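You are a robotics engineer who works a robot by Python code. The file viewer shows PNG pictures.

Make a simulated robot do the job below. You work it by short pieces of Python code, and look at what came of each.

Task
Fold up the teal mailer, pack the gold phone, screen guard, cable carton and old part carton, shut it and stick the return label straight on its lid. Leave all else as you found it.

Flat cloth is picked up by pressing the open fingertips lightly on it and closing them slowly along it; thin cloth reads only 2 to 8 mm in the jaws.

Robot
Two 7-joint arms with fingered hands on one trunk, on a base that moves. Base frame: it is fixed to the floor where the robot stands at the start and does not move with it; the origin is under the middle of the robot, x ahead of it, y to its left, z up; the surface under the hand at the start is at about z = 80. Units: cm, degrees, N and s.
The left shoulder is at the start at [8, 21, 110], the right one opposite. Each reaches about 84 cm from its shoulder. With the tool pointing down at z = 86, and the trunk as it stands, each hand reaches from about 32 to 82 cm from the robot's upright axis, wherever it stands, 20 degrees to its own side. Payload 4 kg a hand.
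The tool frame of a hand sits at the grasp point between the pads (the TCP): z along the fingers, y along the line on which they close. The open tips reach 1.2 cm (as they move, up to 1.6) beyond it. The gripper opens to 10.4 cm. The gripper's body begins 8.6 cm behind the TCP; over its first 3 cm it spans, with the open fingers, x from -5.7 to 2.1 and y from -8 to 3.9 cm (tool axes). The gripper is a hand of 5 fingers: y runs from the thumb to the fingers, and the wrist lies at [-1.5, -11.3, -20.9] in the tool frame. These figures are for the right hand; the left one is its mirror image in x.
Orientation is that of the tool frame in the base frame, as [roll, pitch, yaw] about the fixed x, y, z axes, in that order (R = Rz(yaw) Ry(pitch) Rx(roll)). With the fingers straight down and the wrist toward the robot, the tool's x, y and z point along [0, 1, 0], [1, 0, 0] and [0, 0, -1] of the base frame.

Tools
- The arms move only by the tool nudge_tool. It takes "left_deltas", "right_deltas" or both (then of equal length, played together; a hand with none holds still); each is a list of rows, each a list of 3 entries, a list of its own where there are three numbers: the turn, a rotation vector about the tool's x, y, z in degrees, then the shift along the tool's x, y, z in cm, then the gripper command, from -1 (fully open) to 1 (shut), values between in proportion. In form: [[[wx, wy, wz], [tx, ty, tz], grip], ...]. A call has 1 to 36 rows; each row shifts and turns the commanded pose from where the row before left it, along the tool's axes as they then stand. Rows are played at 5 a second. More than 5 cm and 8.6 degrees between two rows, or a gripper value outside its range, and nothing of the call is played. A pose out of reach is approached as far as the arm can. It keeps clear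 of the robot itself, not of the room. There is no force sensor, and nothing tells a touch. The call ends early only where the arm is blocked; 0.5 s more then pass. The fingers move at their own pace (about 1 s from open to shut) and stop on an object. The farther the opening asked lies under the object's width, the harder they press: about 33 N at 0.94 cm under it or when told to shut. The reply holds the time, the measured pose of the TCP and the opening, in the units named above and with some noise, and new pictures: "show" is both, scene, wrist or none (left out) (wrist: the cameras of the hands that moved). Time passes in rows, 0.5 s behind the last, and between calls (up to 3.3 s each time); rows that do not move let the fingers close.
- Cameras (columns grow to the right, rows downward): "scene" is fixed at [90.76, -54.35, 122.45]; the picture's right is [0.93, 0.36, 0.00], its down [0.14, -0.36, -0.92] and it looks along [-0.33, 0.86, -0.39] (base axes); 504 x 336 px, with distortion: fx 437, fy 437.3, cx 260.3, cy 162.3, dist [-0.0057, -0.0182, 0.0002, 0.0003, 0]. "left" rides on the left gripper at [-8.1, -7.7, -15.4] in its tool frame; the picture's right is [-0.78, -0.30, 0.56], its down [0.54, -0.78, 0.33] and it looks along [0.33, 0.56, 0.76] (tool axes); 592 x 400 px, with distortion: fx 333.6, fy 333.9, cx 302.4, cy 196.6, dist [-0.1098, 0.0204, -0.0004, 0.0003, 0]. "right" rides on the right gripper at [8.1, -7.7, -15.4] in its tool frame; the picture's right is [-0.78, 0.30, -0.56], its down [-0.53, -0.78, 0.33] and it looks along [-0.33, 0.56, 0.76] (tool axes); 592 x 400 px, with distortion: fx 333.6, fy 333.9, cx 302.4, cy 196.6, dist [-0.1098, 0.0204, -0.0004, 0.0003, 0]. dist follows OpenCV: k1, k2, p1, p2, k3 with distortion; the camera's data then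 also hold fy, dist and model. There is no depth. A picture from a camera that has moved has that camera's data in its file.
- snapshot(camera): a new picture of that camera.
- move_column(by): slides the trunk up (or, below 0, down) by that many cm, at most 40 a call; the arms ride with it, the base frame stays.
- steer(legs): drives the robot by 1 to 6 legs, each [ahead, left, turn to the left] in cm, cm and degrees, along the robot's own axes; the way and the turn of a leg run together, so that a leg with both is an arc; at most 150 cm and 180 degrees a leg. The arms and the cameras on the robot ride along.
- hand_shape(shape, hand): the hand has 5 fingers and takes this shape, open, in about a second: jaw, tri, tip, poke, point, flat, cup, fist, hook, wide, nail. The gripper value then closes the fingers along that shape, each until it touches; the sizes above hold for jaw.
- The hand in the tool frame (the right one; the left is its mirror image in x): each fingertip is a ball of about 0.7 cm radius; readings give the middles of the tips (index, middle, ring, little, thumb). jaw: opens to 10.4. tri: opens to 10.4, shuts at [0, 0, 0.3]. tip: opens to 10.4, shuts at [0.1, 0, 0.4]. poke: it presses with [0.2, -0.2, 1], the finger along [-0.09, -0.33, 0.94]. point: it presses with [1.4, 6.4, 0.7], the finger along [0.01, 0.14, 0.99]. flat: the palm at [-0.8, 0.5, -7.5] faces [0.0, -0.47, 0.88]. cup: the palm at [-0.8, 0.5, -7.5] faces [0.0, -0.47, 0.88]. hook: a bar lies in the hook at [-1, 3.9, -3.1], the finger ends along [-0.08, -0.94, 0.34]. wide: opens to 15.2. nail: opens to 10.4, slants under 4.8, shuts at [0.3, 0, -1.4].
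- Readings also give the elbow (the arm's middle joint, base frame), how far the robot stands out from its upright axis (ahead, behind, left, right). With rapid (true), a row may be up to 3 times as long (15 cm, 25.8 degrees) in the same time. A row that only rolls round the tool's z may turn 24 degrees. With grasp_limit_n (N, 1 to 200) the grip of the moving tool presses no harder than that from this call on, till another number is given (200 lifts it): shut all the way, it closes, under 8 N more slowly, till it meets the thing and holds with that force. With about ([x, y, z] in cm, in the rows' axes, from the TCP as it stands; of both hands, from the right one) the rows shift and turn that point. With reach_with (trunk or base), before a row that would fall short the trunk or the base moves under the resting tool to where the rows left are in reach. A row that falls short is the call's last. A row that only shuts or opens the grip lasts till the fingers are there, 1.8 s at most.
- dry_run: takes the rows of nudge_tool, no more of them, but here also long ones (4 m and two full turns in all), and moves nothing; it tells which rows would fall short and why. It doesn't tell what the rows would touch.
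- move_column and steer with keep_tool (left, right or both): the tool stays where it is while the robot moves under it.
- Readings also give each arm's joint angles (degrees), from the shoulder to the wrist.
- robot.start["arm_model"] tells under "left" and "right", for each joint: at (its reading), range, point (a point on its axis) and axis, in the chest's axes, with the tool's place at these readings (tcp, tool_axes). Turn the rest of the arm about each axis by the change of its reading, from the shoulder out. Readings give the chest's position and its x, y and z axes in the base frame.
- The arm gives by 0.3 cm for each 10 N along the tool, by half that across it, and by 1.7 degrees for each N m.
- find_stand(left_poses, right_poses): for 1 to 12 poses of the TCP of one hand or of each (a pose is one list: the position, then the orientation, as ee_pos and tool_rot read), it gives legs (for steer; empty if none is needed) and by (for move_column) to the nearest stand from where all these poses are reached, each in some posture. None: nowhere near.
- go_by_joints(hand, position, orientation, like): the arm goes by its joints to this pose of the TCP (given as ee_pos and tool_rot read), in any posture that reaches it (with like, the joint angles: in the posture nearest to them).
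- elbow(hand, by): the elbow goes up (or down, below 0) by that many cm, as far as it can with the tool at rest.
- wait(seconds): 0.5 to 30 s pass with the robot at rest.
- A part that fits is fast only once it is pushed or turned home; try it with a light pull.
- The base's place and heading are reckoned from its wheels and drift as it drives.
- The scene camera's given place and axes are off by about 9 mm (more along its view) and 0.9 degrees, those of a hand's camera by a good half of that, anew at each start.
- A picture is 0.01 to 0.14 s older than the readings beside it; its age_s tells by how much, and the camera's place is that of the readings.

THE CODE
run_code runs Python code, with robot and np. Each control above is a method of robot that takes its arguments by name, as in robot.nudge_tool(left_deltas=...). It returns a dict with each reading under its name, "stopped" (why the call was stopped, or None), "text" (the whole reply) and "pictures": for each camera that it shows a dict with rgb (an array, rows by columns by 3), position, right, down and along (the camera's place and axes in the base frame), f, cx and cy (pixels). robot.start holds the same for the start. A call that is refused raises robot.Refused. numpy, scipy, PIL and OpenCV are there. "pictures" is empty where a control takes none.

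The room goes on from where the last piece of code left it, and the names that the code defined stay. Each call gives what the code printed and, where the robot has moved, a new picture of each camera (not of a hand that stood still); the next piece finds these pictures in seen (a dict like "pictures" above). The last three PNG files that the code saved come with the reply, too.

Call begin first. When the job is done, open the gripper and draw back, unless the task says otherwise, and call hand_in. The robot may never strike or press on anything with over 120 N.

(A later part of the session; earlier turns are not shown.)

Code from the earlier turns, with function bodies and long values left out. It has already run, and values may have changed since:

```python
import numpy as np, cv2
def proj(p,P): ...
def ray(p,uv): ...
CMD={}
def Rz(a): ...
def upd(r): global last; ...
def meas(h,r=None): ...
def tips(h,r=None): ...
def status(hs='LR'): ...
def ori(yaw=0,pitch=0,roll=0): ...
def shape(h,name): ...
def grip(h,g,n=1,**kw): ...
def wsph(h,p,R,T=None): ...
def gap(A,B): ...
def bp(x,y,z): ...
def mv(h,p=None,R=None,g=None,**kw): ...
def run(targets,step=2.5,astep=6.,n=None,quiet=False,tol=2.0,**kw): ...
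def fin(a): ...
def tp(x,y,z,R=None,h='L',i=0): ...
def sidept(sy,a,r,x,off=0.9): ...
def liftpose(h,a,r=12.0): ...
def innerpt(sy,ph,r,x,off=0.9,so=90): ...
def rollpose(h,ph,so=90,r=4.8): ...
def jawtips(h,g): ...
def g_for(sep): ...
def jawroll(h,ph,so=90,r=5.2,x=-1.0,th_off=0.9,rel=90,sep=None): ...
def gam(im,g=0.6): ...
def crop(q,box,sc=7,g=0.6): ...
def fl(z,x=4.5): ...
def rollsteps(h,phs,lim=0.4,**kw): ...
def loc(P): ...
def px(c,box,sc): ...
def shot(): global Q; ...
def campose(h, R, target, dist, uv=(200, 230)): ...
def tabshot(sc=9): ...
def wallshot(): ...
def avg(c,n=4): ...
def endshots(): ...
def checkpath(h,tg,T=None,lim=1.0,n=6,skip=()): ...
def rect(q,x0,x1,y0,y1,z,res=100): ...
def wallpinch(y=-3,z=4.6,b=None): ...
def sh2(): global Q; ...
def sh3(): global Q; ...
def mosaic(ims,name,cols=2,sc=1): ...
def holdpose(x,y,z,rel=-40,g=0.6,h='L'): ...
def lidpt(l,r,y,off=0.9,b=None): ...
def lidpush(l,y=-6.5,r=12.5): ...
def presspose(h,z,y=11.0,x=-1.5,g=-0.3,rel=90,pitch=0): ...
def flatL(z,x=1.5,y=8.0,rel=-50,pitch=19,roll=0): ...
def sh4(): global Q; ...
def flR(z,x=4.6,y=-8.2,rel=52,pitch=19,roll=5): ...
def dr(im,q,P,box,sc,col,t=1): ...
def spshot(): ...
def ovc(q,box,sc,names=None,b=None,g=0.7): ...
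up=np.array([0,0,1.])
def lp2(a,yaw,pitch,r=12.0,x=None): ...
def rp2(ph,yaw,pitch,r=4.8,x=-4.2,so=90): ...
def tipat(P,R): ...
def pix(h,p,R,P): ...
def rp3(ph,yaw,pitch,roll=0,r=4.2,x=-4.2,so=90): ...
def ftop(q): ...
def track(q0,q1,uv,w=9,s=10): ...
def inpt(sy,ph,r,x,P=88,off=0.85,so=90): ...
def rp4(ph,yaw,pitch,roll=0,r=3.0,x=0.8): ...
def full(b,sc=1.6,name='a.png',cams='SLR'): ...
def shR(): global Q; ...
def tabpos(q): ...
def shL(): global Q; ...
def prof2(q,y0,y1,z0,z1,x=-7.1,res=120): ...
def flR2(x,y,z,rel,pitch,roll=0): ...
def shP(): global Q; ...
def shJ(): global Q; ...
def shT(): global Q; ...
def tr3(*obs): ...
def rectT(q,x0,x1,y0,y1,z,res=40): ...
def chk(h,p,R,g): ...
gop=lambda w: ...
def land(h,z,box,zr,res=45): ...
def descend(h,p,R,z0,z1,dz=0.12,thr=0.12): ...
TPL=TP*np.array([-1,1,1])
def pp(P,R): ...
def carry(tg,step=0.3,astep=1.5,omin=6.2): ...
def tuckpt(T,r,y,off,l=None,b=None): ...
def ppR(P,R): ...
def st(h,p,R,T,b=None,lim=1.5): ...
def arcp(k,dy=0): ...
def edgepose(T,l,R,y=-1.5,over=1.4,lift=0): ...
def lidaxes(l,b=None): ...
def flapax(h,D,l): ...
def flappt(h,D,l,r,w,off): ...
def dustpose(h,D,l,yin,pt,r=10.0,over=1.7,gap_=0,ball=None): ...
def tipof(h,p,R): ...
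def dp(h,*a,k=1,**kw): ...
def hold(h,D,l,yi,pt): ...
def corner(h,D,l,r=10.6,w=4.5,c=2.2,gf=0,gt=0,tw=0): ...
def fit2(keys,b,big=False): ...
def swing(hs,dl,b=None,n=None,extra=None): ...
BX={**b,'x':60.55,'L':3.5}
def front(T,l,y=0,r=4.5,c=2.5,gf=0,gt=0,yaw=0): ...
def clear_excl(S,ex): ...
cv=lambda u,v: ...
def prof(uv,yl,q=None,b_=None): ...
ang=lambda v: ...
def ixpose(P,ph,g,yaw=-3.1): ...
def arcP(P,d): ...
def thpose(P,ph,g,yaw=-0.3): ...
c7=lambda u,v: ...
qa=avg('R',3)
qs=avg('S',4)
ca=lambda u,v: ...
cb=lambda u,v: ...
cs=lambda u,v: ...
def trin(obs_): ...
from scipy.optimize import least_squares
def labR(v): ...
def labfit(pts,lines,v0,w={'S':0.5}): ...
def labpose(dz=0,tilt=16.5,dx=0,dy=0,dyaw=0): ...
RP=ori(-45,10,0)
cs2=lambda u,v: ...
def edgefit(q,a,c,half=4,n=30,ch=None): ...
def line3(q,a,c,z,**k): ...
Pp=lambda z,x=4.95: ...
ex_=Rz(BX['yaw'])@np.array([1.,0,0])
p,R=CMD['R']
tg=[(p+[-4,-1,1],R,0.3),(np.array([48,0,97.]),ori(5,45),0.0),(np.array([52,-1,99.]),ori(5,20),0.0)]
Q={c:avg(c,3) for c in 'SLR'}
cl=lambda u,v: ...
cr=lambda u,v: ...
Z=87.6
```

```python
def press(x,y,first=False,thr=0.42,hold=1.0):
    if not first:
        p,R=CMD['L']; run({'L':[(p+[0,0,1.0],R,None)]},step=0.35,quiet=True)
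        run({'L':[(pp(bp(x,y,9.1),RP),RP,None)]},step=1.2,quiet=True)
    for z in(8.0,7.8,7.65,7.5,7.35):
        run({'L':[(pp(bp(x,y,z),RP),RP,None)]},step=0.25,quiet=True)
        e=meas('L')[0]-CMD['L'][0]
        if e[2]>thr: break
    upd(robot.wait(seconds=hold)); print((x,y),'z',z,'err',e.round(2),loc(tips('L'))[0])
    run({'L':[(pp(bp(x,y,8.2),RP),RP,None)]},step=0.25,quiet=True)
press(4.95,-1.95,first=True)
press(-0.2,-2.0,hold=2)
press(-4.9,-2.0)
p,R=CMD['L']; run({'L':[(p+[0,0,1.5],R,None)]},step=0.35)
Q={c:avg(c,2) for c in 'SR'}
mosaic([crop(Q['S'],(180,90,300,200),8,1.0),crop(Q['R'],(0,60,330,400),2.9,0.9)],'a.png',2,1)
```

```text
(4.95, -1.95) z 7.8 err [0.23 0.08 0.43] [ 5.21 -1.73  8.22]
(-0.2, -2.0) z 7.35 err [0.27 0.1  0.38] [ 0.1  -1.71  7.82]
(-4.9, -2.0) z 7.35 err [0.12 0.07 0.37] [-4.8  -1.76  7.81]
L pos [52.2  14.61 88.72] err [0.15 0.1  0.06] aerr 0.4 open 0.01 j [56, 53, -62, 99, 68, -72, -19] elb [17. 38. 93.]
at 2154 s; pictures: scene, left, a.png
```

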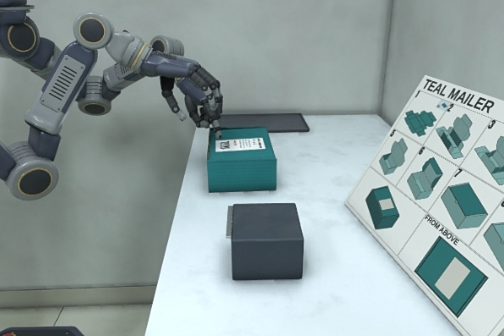

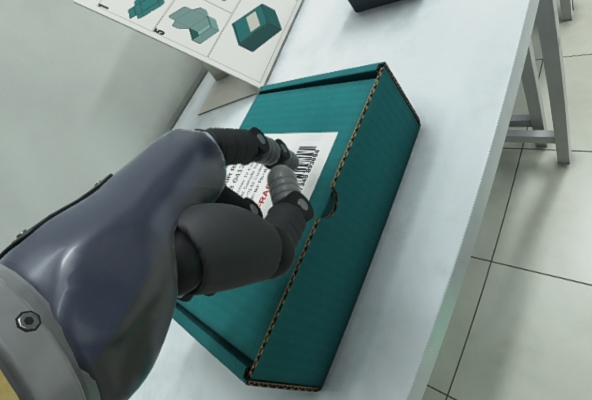

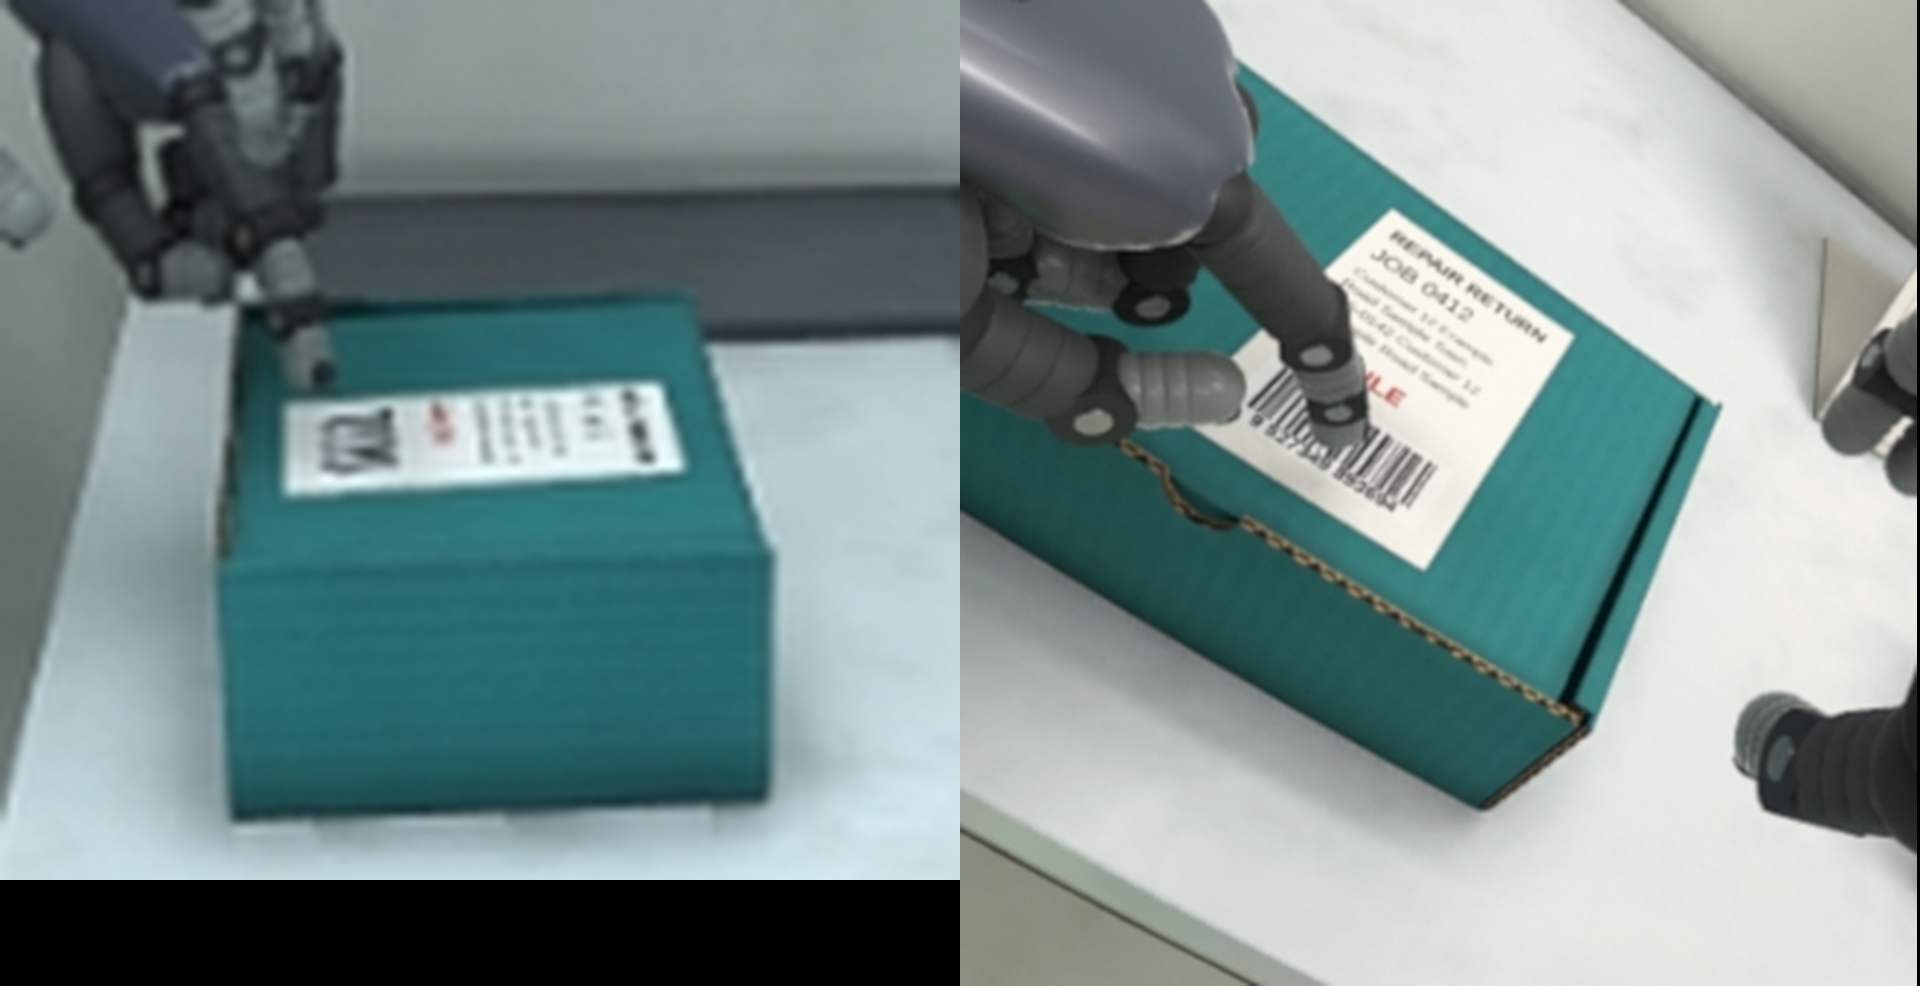

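```python
p,R=CMD['R']; mv('R',p+[0,-5,0],R,step=1.5)
SR_=wsph('R',*CMD['R'])
pts_=[(-4.9,-4.9),(-0.2,-4.9),(4.5,-4.9),(4.5,0.8),(-0.2,0.8),(-4.9,0.8)]
print([gap(wsph('L',pp(bp(x,y,9.1),RP),RP,TPL),SR_)[0] for x,y in pts_])
for x,y in pts_: press(x,y,thr=0.36,hold=0.6)
p,R=CMD['L']; run({'L':[(p+[0,0,1.5],R,None)]},step=0.35)
Q={c:avg(c,2) for c in 'SR'}
mosaic([crop(Q['S'],(180,90,300,200),8,1.0),crop(Q['R'],(0,30,330,370),2.9,0.9)],'a.png',2,1)
```

```text
R pos [51.94 -5.91 99.02] err [-0.06  0.09  0.02] aerr 0.4 open 5.11 j [-36, 41, 7, 111, 156, 94, -172] elb [ 20. -13.  88.]
[np.float64(9.5), np.float64(10.4), np.float64(12.5), np.float64(16.7), np.float64(15.0), np.float64(14.4)]
(-4.9, -4.9) z 7.35 err [0.19 0.03 0.41] [-4.74 -4.7   7.73]
(-0.2, -4.9) z 7.5 err [ 0.3  -0.01  0.36] [ 0.2  -4.8   7.86]
(4.5, -4.9) z 7.65 err [0.28 0.06 0.45] [ 4.67 -4.59  7.95]
(4.5, 0.8) z 7.5 err [0.12 0.11 0.4 ] [4.72 0.9  8.02]
(-0.2, 0.8) z 7.5 err [0.15 0.09 0.42] [-0.1   1.06  8.  ]
(-4.9, 0.8) z 7.35 err [0.14 0.03 0.24] [-4.77  0.95  7.64]
L pos [52.12 17.36 88.53] err [ 0.13  0.05 -0.13] aerr 0.4 open 9.6 j [60, 53, -62, 98, 71, -73, -24] elb [16. 39. 93.]
at 2199 s; pictures: scene, right, left, a.png
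```

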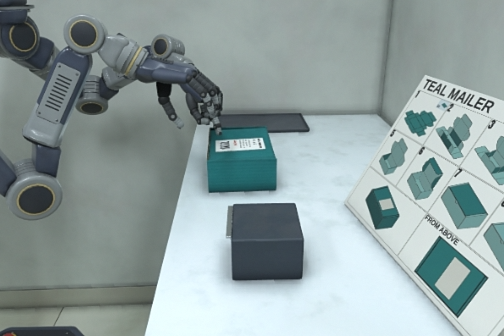

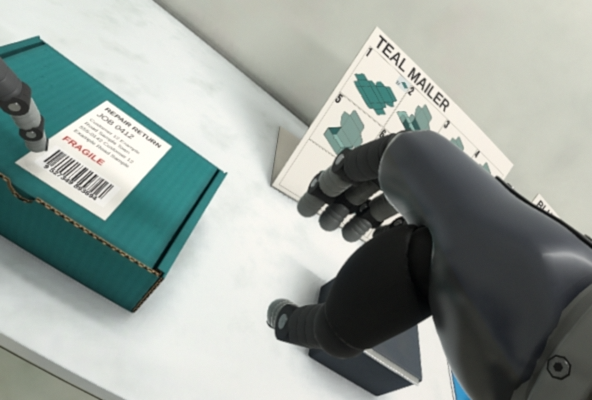

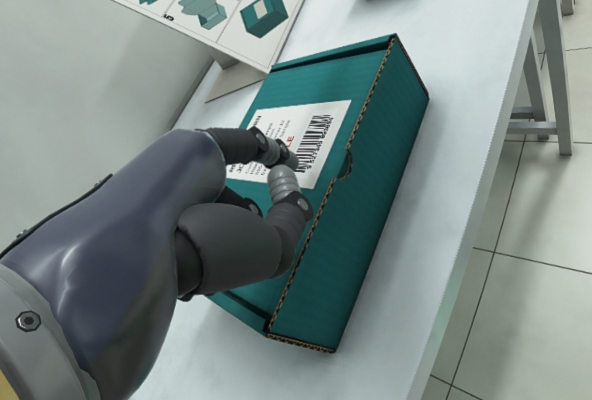

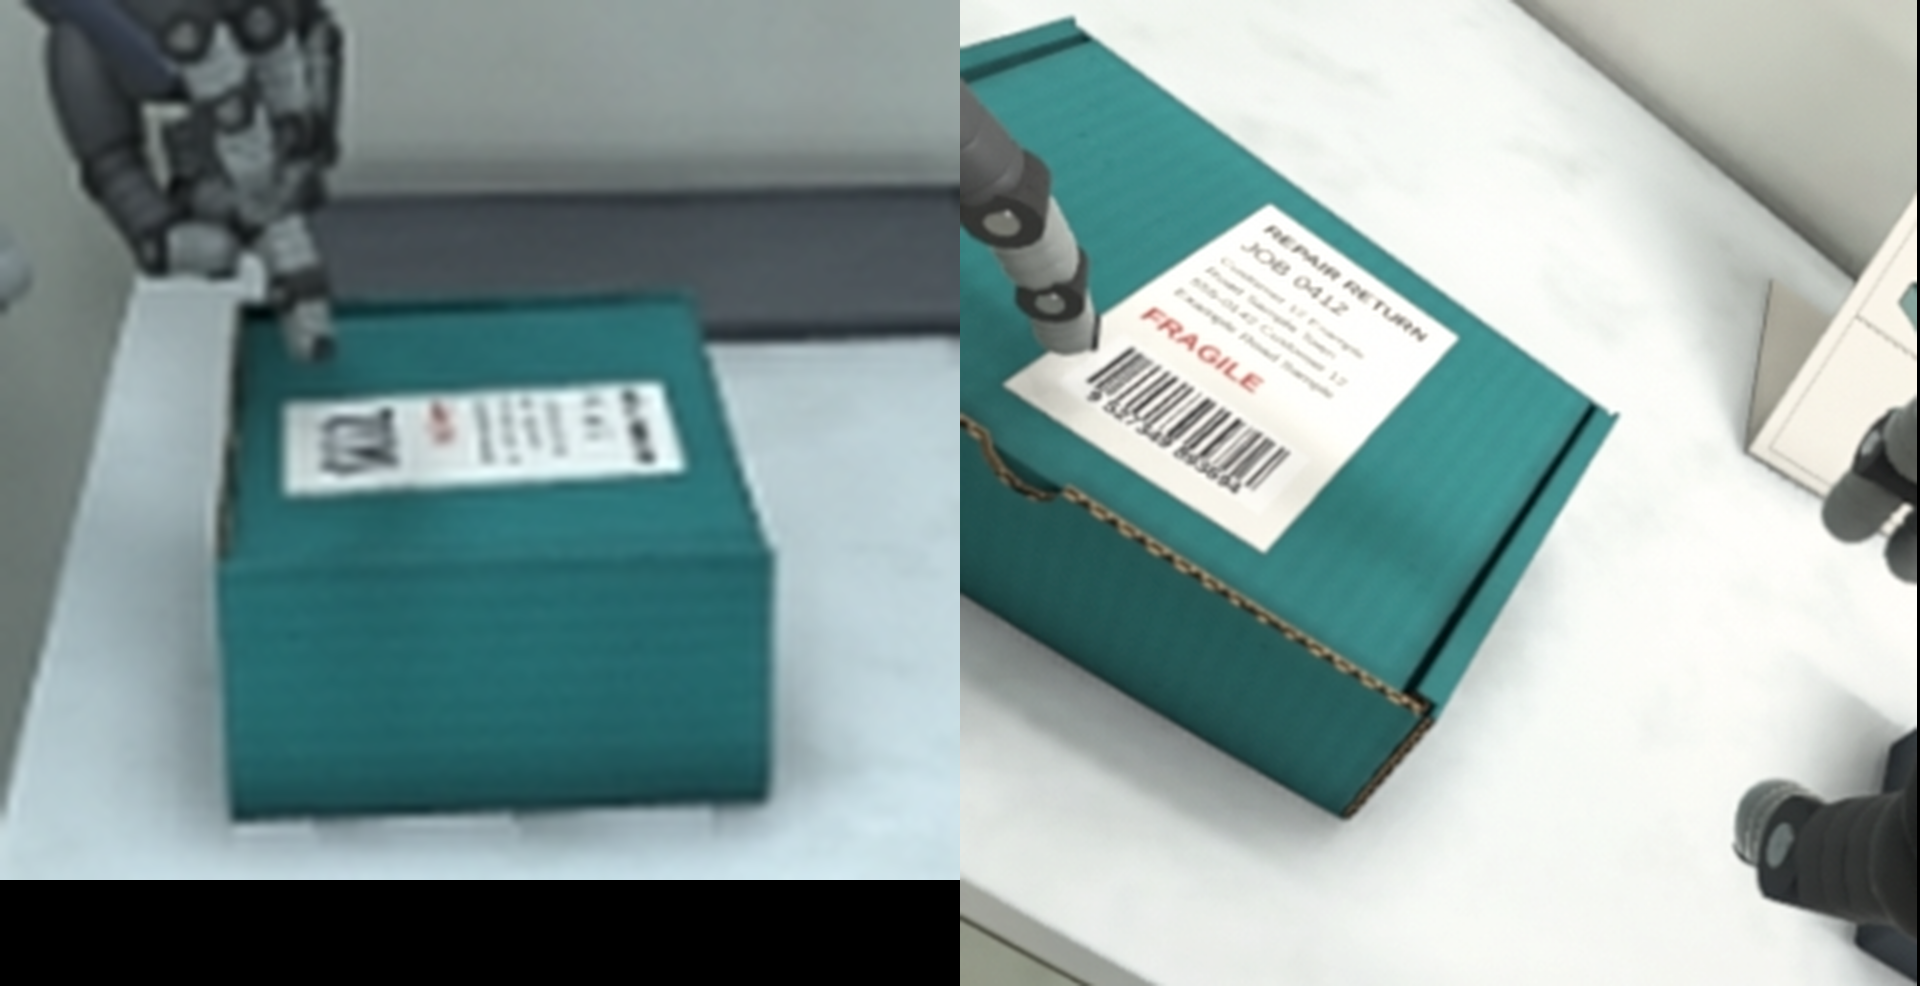

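```python
qA=avg('R',3)
run({'L':[(pp(bp(-0.2,-1.7,9.1),RP),RP,None)]},step=1.0,quiet=True)
run({'L':[(pp(bp(-0.2,-1.7,7.75),RP),RP,None)]},step=0.2,quiet=True)
print((meas('L')[0]-CMD['L'][0]).round(2),loc(tips('L'))[0])
run({'L':[(pp(bp(-0.2,-2.9,7.75),RP),RP,None)]},step=0.15,quiet=True)
print((meas('L')[0]-CMD['L'][0]).round(2),loc(tips('L'))[0])
p,R=CMD['L']; run({'L':[(p+[0,0,1.5],R,None)]},step=0.3,quiet=True)
run({'L':[(pp(bp(-4.9,0.8,9.7),RP),RP,None)]},step=1.0,quiet=True)
upd(robot.wait(seconds=0.7)); qB=avg('R',3)
A_=crop(qA,(0,30,260,330),3.6,0.9);B_=crop(qB,(0,30,260,330),3.6,0.9)
ov=np.dstack([A_[:,:,1],B_[:,:,1],B_[:,:,1]])
mosaic([B_,ov],'a.png',2,1)
cr=lambda u,v:np.array(((u-960+0.5)/2.9-0.5,(v+0.5)/2.9-0.5+30))
for q in(qA,qB): print('label right',line3(q,cr(1450,346),cr(1272,545),Z),'near',line3(q,cr(1255,546),cr(1040,407),Z),'box right',line3(q,cr(1605,435),cr(1445,700),Z))
```

```text
[0.12 0.2  0.17] [-0.1  -1.44  8.04]
[0.19 0.2  0.16] [-0.01 -2.5   7.88]
label right ([-0.49, -5.68], 0.85, 0.007) near ([-5.82, -2.32], 0.81, 0.006) box right ([-0.81, -11.87], 0.0, 0.008)
label right ([-0.48, -5.68], 0.86, 0.006) near ([-5.81, -2.32], 0.81, 0.006) box right ([-0.8, -11.87], -0.01, 0.007)
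at 2209 s; pictures: scene, a.png
```

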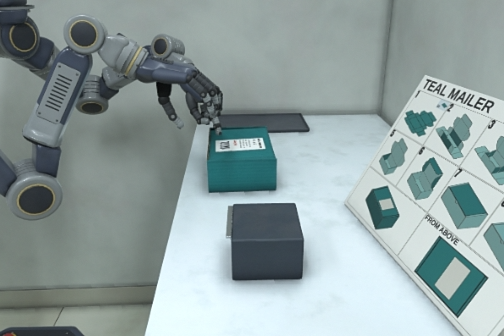

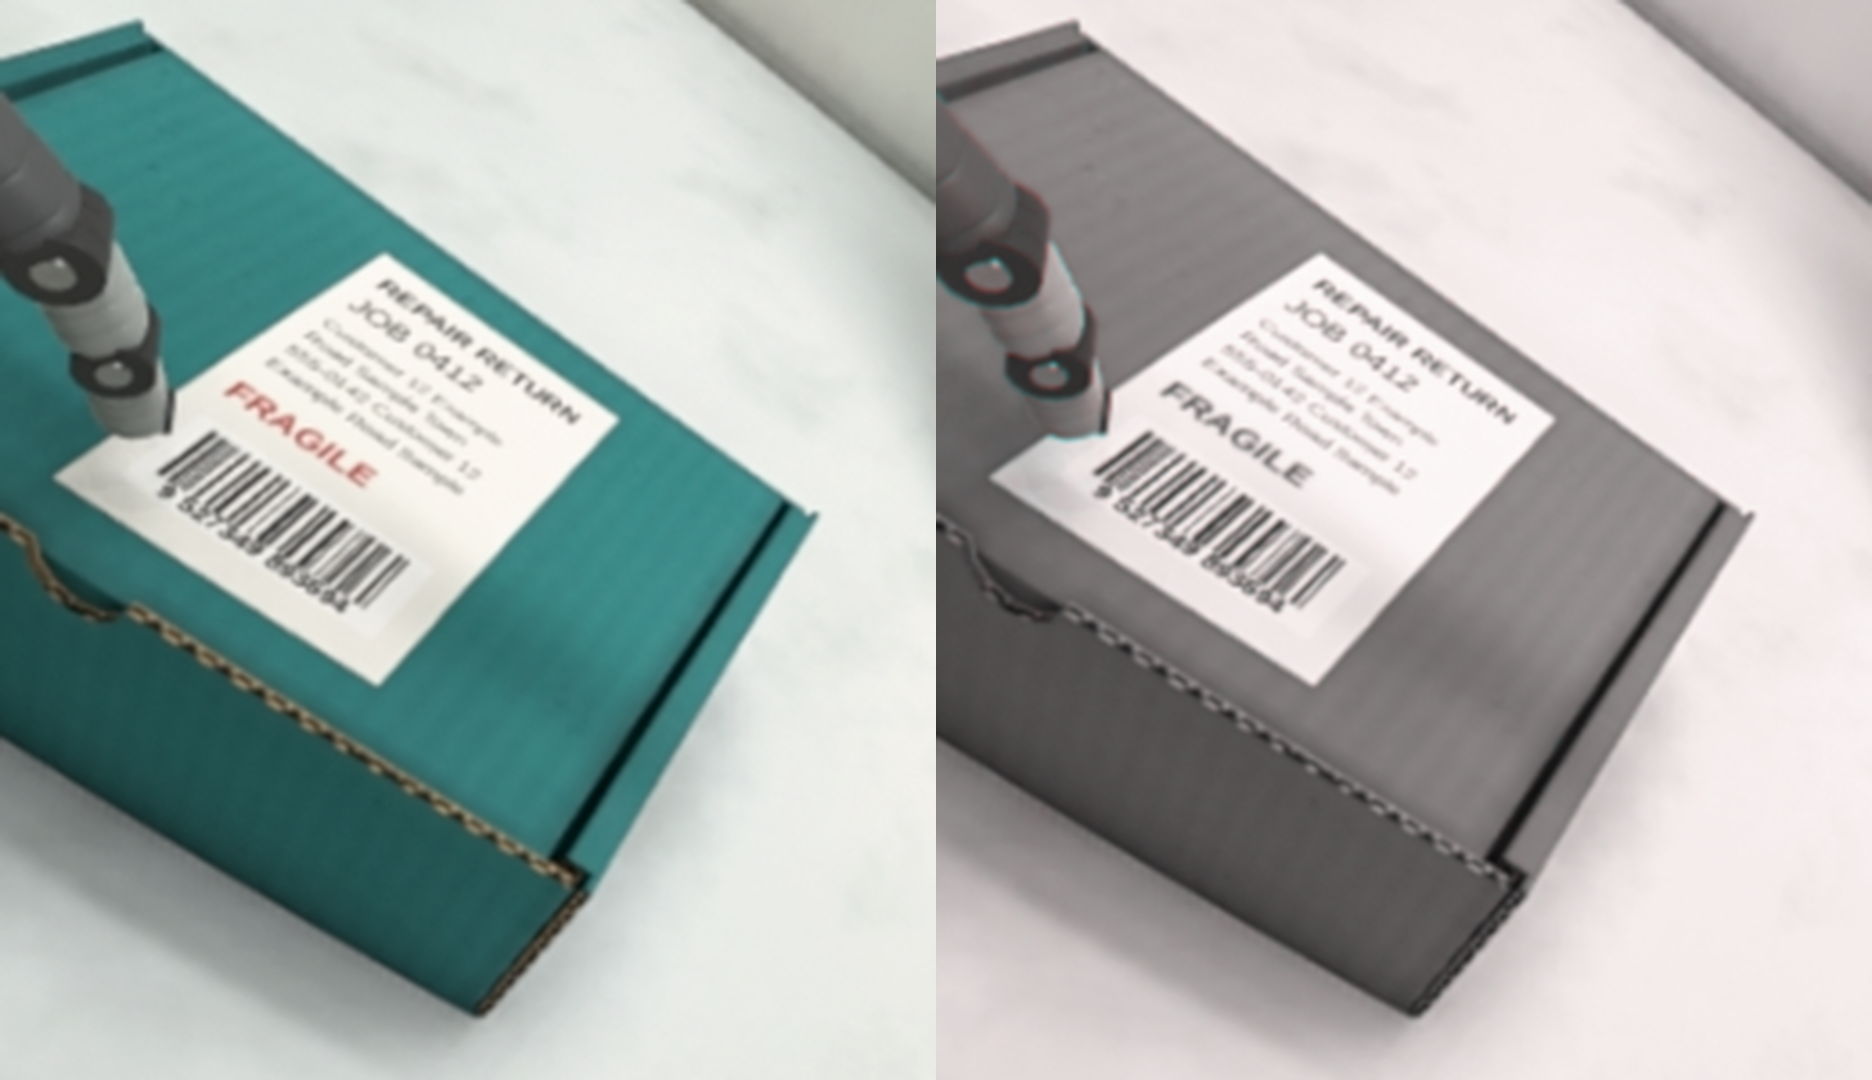

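```python
run({'L':[(pp(bp(-0.2,-1.5,9.1),RP),RP,None)]},step=1.0,quiet=True)
run({'L':[(pp(bp(-0.2,-1.5,7.55),RP),RP,None)]},step=0.2,quiet=True)
print((meas('L')[0]-CMD['L'][0]).round(2),loc(tips('L'))[0])
run({'L':[(pp(bp(-0.2,-2.7,7.55),RP),RP,None)]},step=0.15,quiet=True)
print((meas('L')[0]-CMD['L'][0]).round(2),loc(tips('L'))[0])
p,R=CMD['L']; run({'L':[(p+[0,0,1.7],R,None)]},step=0.3,quiet=True)
run({'L':[(pp(bp(-4.9,0.8,9.7),RP),RP,None)]},step=1.0,quiet=True)
upd(robot.wait(seconds=0.7)); qB=avg('R',3)
B_=crop(qB,(0,30,260,330),3.6,0.9)
ov=np.dstack([A_[:,:,1],B_[:,:,1],B_[:,:,1]])
mosaic([B_,ov],'a.png',2,1)
for q in(qA,qB): print('label right',line3(q,cr(1450,346),cr(1272,545),Z,half=8),'near',line3(q,cr(1255,546),cr(1040,407),Z),'box right',line3(q,cr(1605,435),cr(1445,700),Z))
```

```text
[0.3  0.13 0.29] [ 0.15 -1.28  7.95]
[0.33 0.3  0.39] [ 0.11 -2.19  7.92]
label right ([-0.49, -5.68], 0.85, 0.007) near ([-5.82, -2.32], 0.81, 0.006) box right ([-0.81, -11.87], 0.0, 0.008)
label right ([-0.48, -5.68], 0.92, 0.012) near ([-5.81, -2.32], 0.8, 0.006) box right ([-0.8, -11.88], 0.02, 0.007)
at 2218 s; pictures: scene, left, a.png
```

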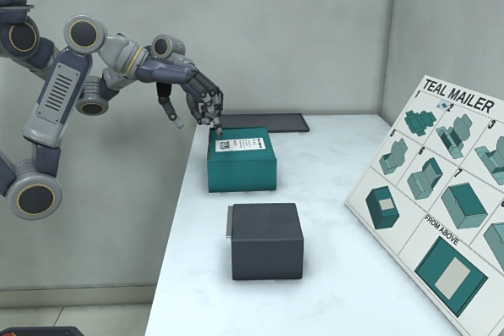

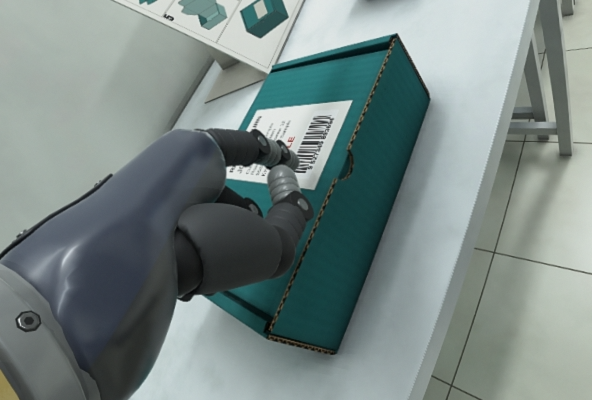

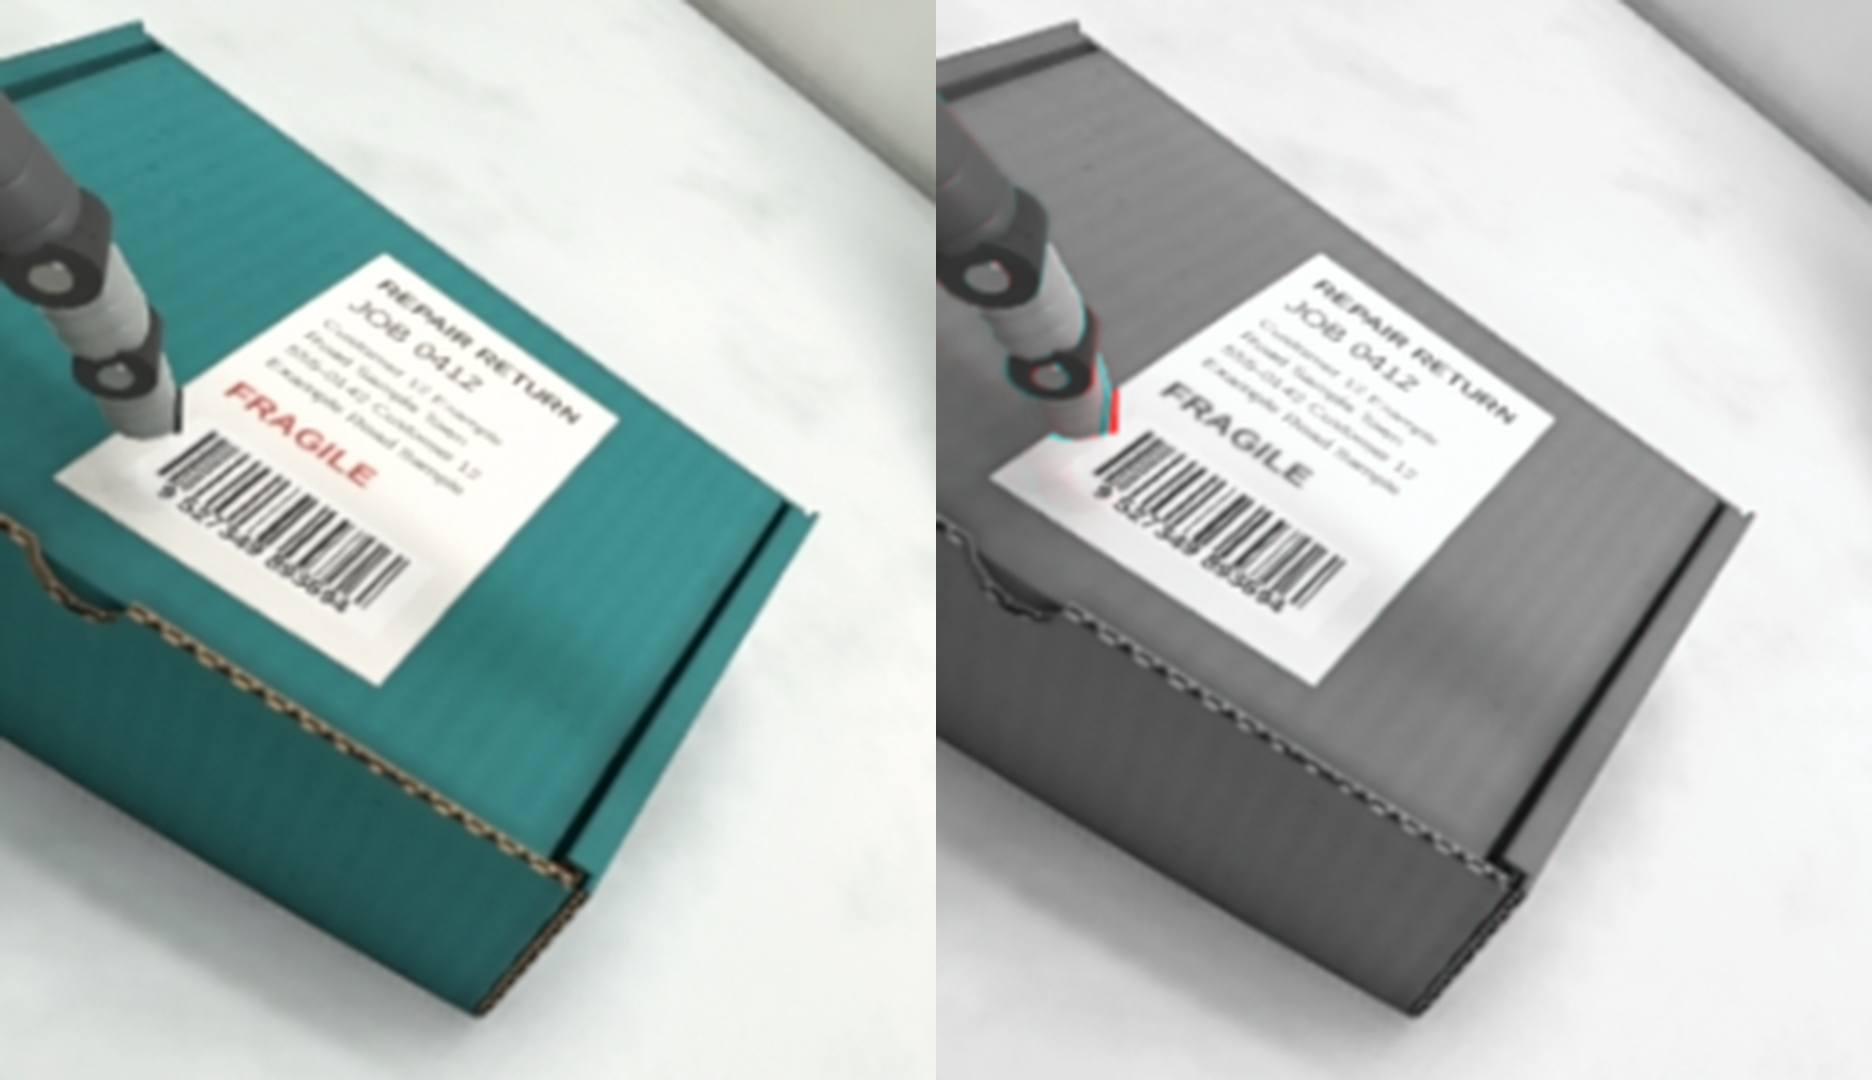

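```python
pl,Rl=CMD['L']; pr,Rr=CMD['R']
run({'L':[(pl+[0,1,8],Rl,None)]},step=1.5)
run({'L':[(np.array([50,32,102.]),ori(-30,15),None)]},step=2,astep=4)
shape('L','jaw'); grip('L',-1,grasp_limit_n=200)
run({'R':[(pr+[-5,-6,3],Rr,-1)]},step=2,grasp_limit_n=200)
upd(robot.wait(seconds=15))
Q={c:avg(c,3) for c in 'SLR'}
s0=robot.start['pictures']['scene']['rgb']
up=lambda a:cv2.resize(a,None,fx=1.9,fy=1.9,interpolation=cv2.INTER_LANCZOS4)
ov=np.dstack([s0[:,:,1],Q['S']['rgb'][:,:,1],Q['S']['rgb'][:,:,1]])
mosaic([up(s0),up(Q['S']['rgb']),up(ov),cv2.resize(Q['L']['rgb'],None,fx=1.6,fy=1.6)],'a.png',2,1)
status()
```

```text
L pos [52.11 18.16 96.59] err [ 0.12 -0.15 -0.07] aerr 0.4 open 0.02 j [57, 64, -53, 97, 78, -80, -18] elb [19. 40. 97.]
L pos [ 50.04  32.15 101.9 ] err [ 0.04  0.15 -0.1 ] aerr 0.6 open 0.02 j [72, 65, -44, 96, 82, -84, -20] elb [13. 44. 98.]
NOTE ['right hand out of reach, approached as far as the arm can: row 4 (row 4: joint 5, 7 at its end (1 is at the shoulder); short by 0.9 cm and 0.0 degrees)']
STOPPED None
R pos [ 48.36  -9.99 101.16] err [ 1.36  2.01 -0.84] aerr 0.4 open 9.43 j [-24, 41, -2, 121, 163, 106, -173] elb [ 22. -17.  88.]
Traceback (most recent call last):
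  File "code400", line 5, in <module>
    run({'R':[(pr+[-5,-6,3],Rr,-1)]},step=2,grasp_limit_n=200)
    ~~~^^^^^^^^^^^^^^^^^^^^^^^^^^^^^^^^^^^^^^^^^^^^^^^^^^^^^^^
  File "code60", line 16, in run
    raise Short()
Short
at 2225 s; pictures: scene, right, left
```

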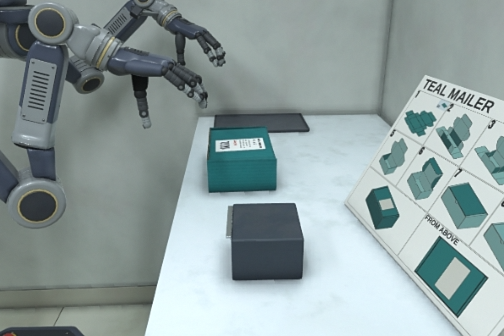

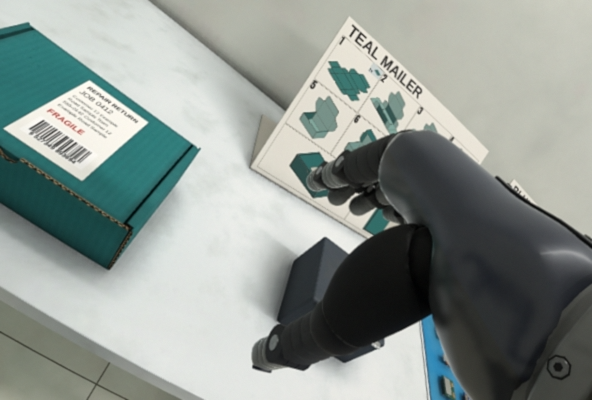

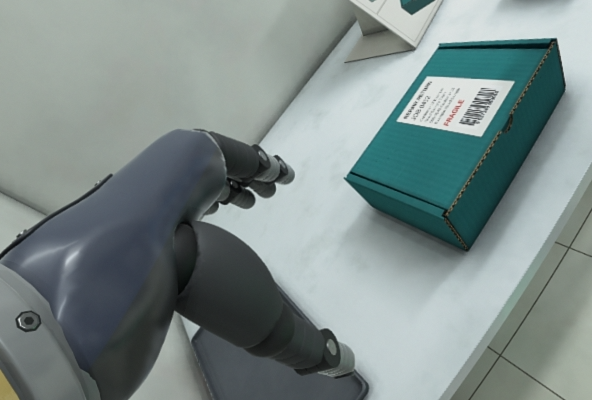

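```python
grip('R',-1)
upd(robot.wait(seconds=20))
Q={c:avg(c,3) for c in 'SLR'}
s0=robot.start['pictures']['scene']['rgb']
up=lambda a:cv2.resize(a,None,fx=1.9,fy=1.9,interpolation=cv2.INTER_LANCZOS4)
ov=np.dstack([s0[:,:,1],Q['S']['rgb'][:,:,1],Q['S']['rgb'][:,:,1]])
mosaic([up(s0),up(Q['S']['rgb']),up(ov),crop(Q['L'],(320,20,592,270),2.5,0.8)],'a.png',2,1)
status()
```

```text
L pos [ 50.09  32.04 101.9 ] err [ 0.09  0.04 -0.1 ] aerr 0.6 open 9.57 j [72, 66, -44, 95, 82, -84, -20] elb [13. 44. 98.]
R pos [ 48.36 -10.   101.14] err [-0.   -0.01 -0.02] aerr 0.0 open 9.8 j [-24, 41, -2, 121, 163, 106, -173] elb [ 22. -17.  88.]
at 2258 s; pictures: scene, right, a.png
```

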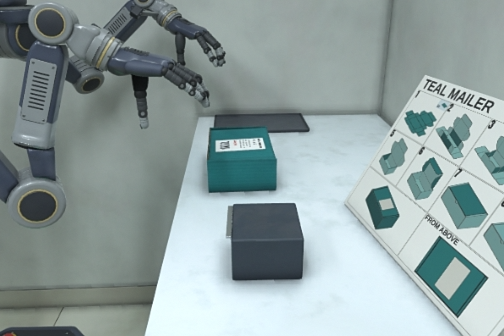

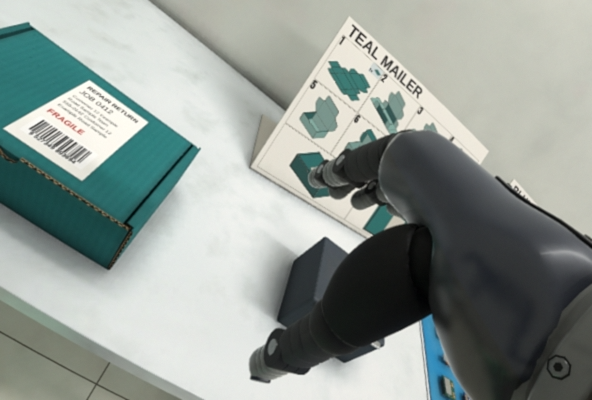

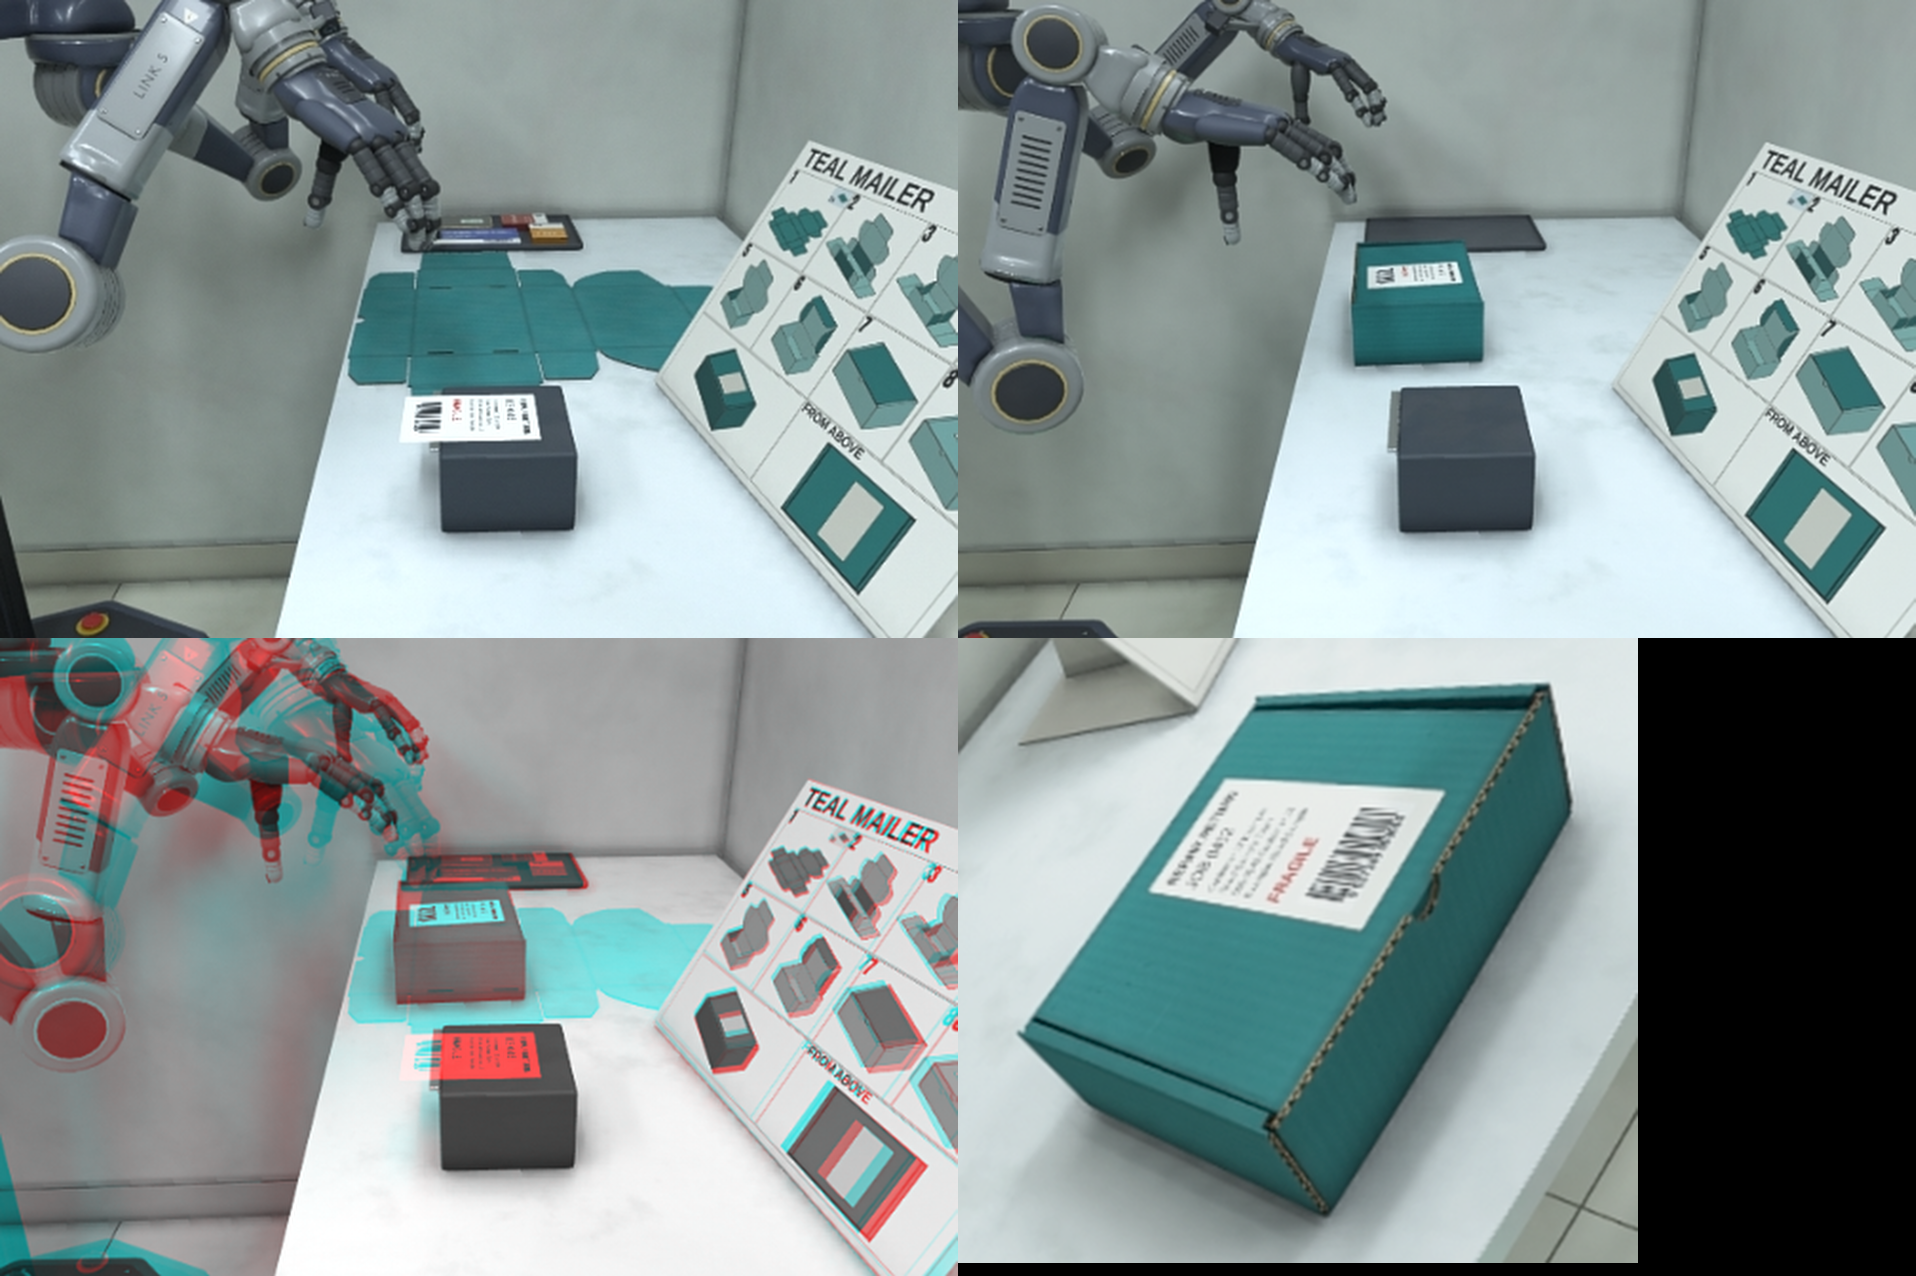

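```python
g0=cv2.cvtColor(s0,cv2.COLOR_RGB2GRAY); g1=cv2.cvtColor(np.ascontiguousarray(Q['S']['rgb']).astype(np.uint8),cv2.COLOR_RGB2GRAY)
m=np.zeros_like(g0); cv2.fillPoly(m,[np.array([(428,84),(500,108),(500,330),(470,325),(356,202)])],255)
f0=cv2.goodFeaturesToTrack(g0,150,0.03,5,mask=m); f1,ok,_=cv2.calcOpticalFlowPyrLK(g0,g1,f0,None,winSize=(15,15),maxLevel=2)
f0=f0[ok[:,0]==1,0]; f1=f1[ok[:,0]==1,0]
# board plane from three triangulated points
ca2=lambda u,v:(u/1.65,v/1.65)
P1,_=trin([(qa,ca2(343,71)),(qs,(425.5,75))]); P2,_=trin([(qa,ca2(186,326)),(qs,(344.5,203.5))]); P3,_=trin([(qa,ca2(488,459)),(qs,(457.5,317))])
nn=np.cross(P2-P1,P3-P1); nn/=np.linalg.norm(nn); o=Q['S']['position']; d=ray(Q['S'],f1); X=o+d*(((P1-o)@nn)/(d@nn))[:,None]
def res(v): return np.ravel([np.ravel(proj(Q['S'],P2+Rz(v[2])@(x-P2)+[v[0],v[1],0]))-u for x,u in zip(X,f0)])
r_=least_squares(res,[0,0,0],loss='soft_l1'); print(P1.round(1),P2.round(1),P3.round(1),len(f0),'start = now moved by',r_.x.round(2),'rms',np.sqrt((r_.fun**2).mean()).round(2))
print('shift at far point',np.linalg.norm(P2+Rz(r_.x[2])@(P3-P2)+[r_.x[0],r_.x[1],0]-P3).round(2))
```

```text
[ 96.6  -5.6 106.4] [82.  -8.1 80.2] [ 89.  -43.2  81.2] 112 start = now moved by [ 0.36  1.07 -1.19] rms 0.27
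shift at far point 1.01
at 2258 s; pictures: none, as the robot has not moved
```

Request:
hand_in()

```text
Handed in.
```

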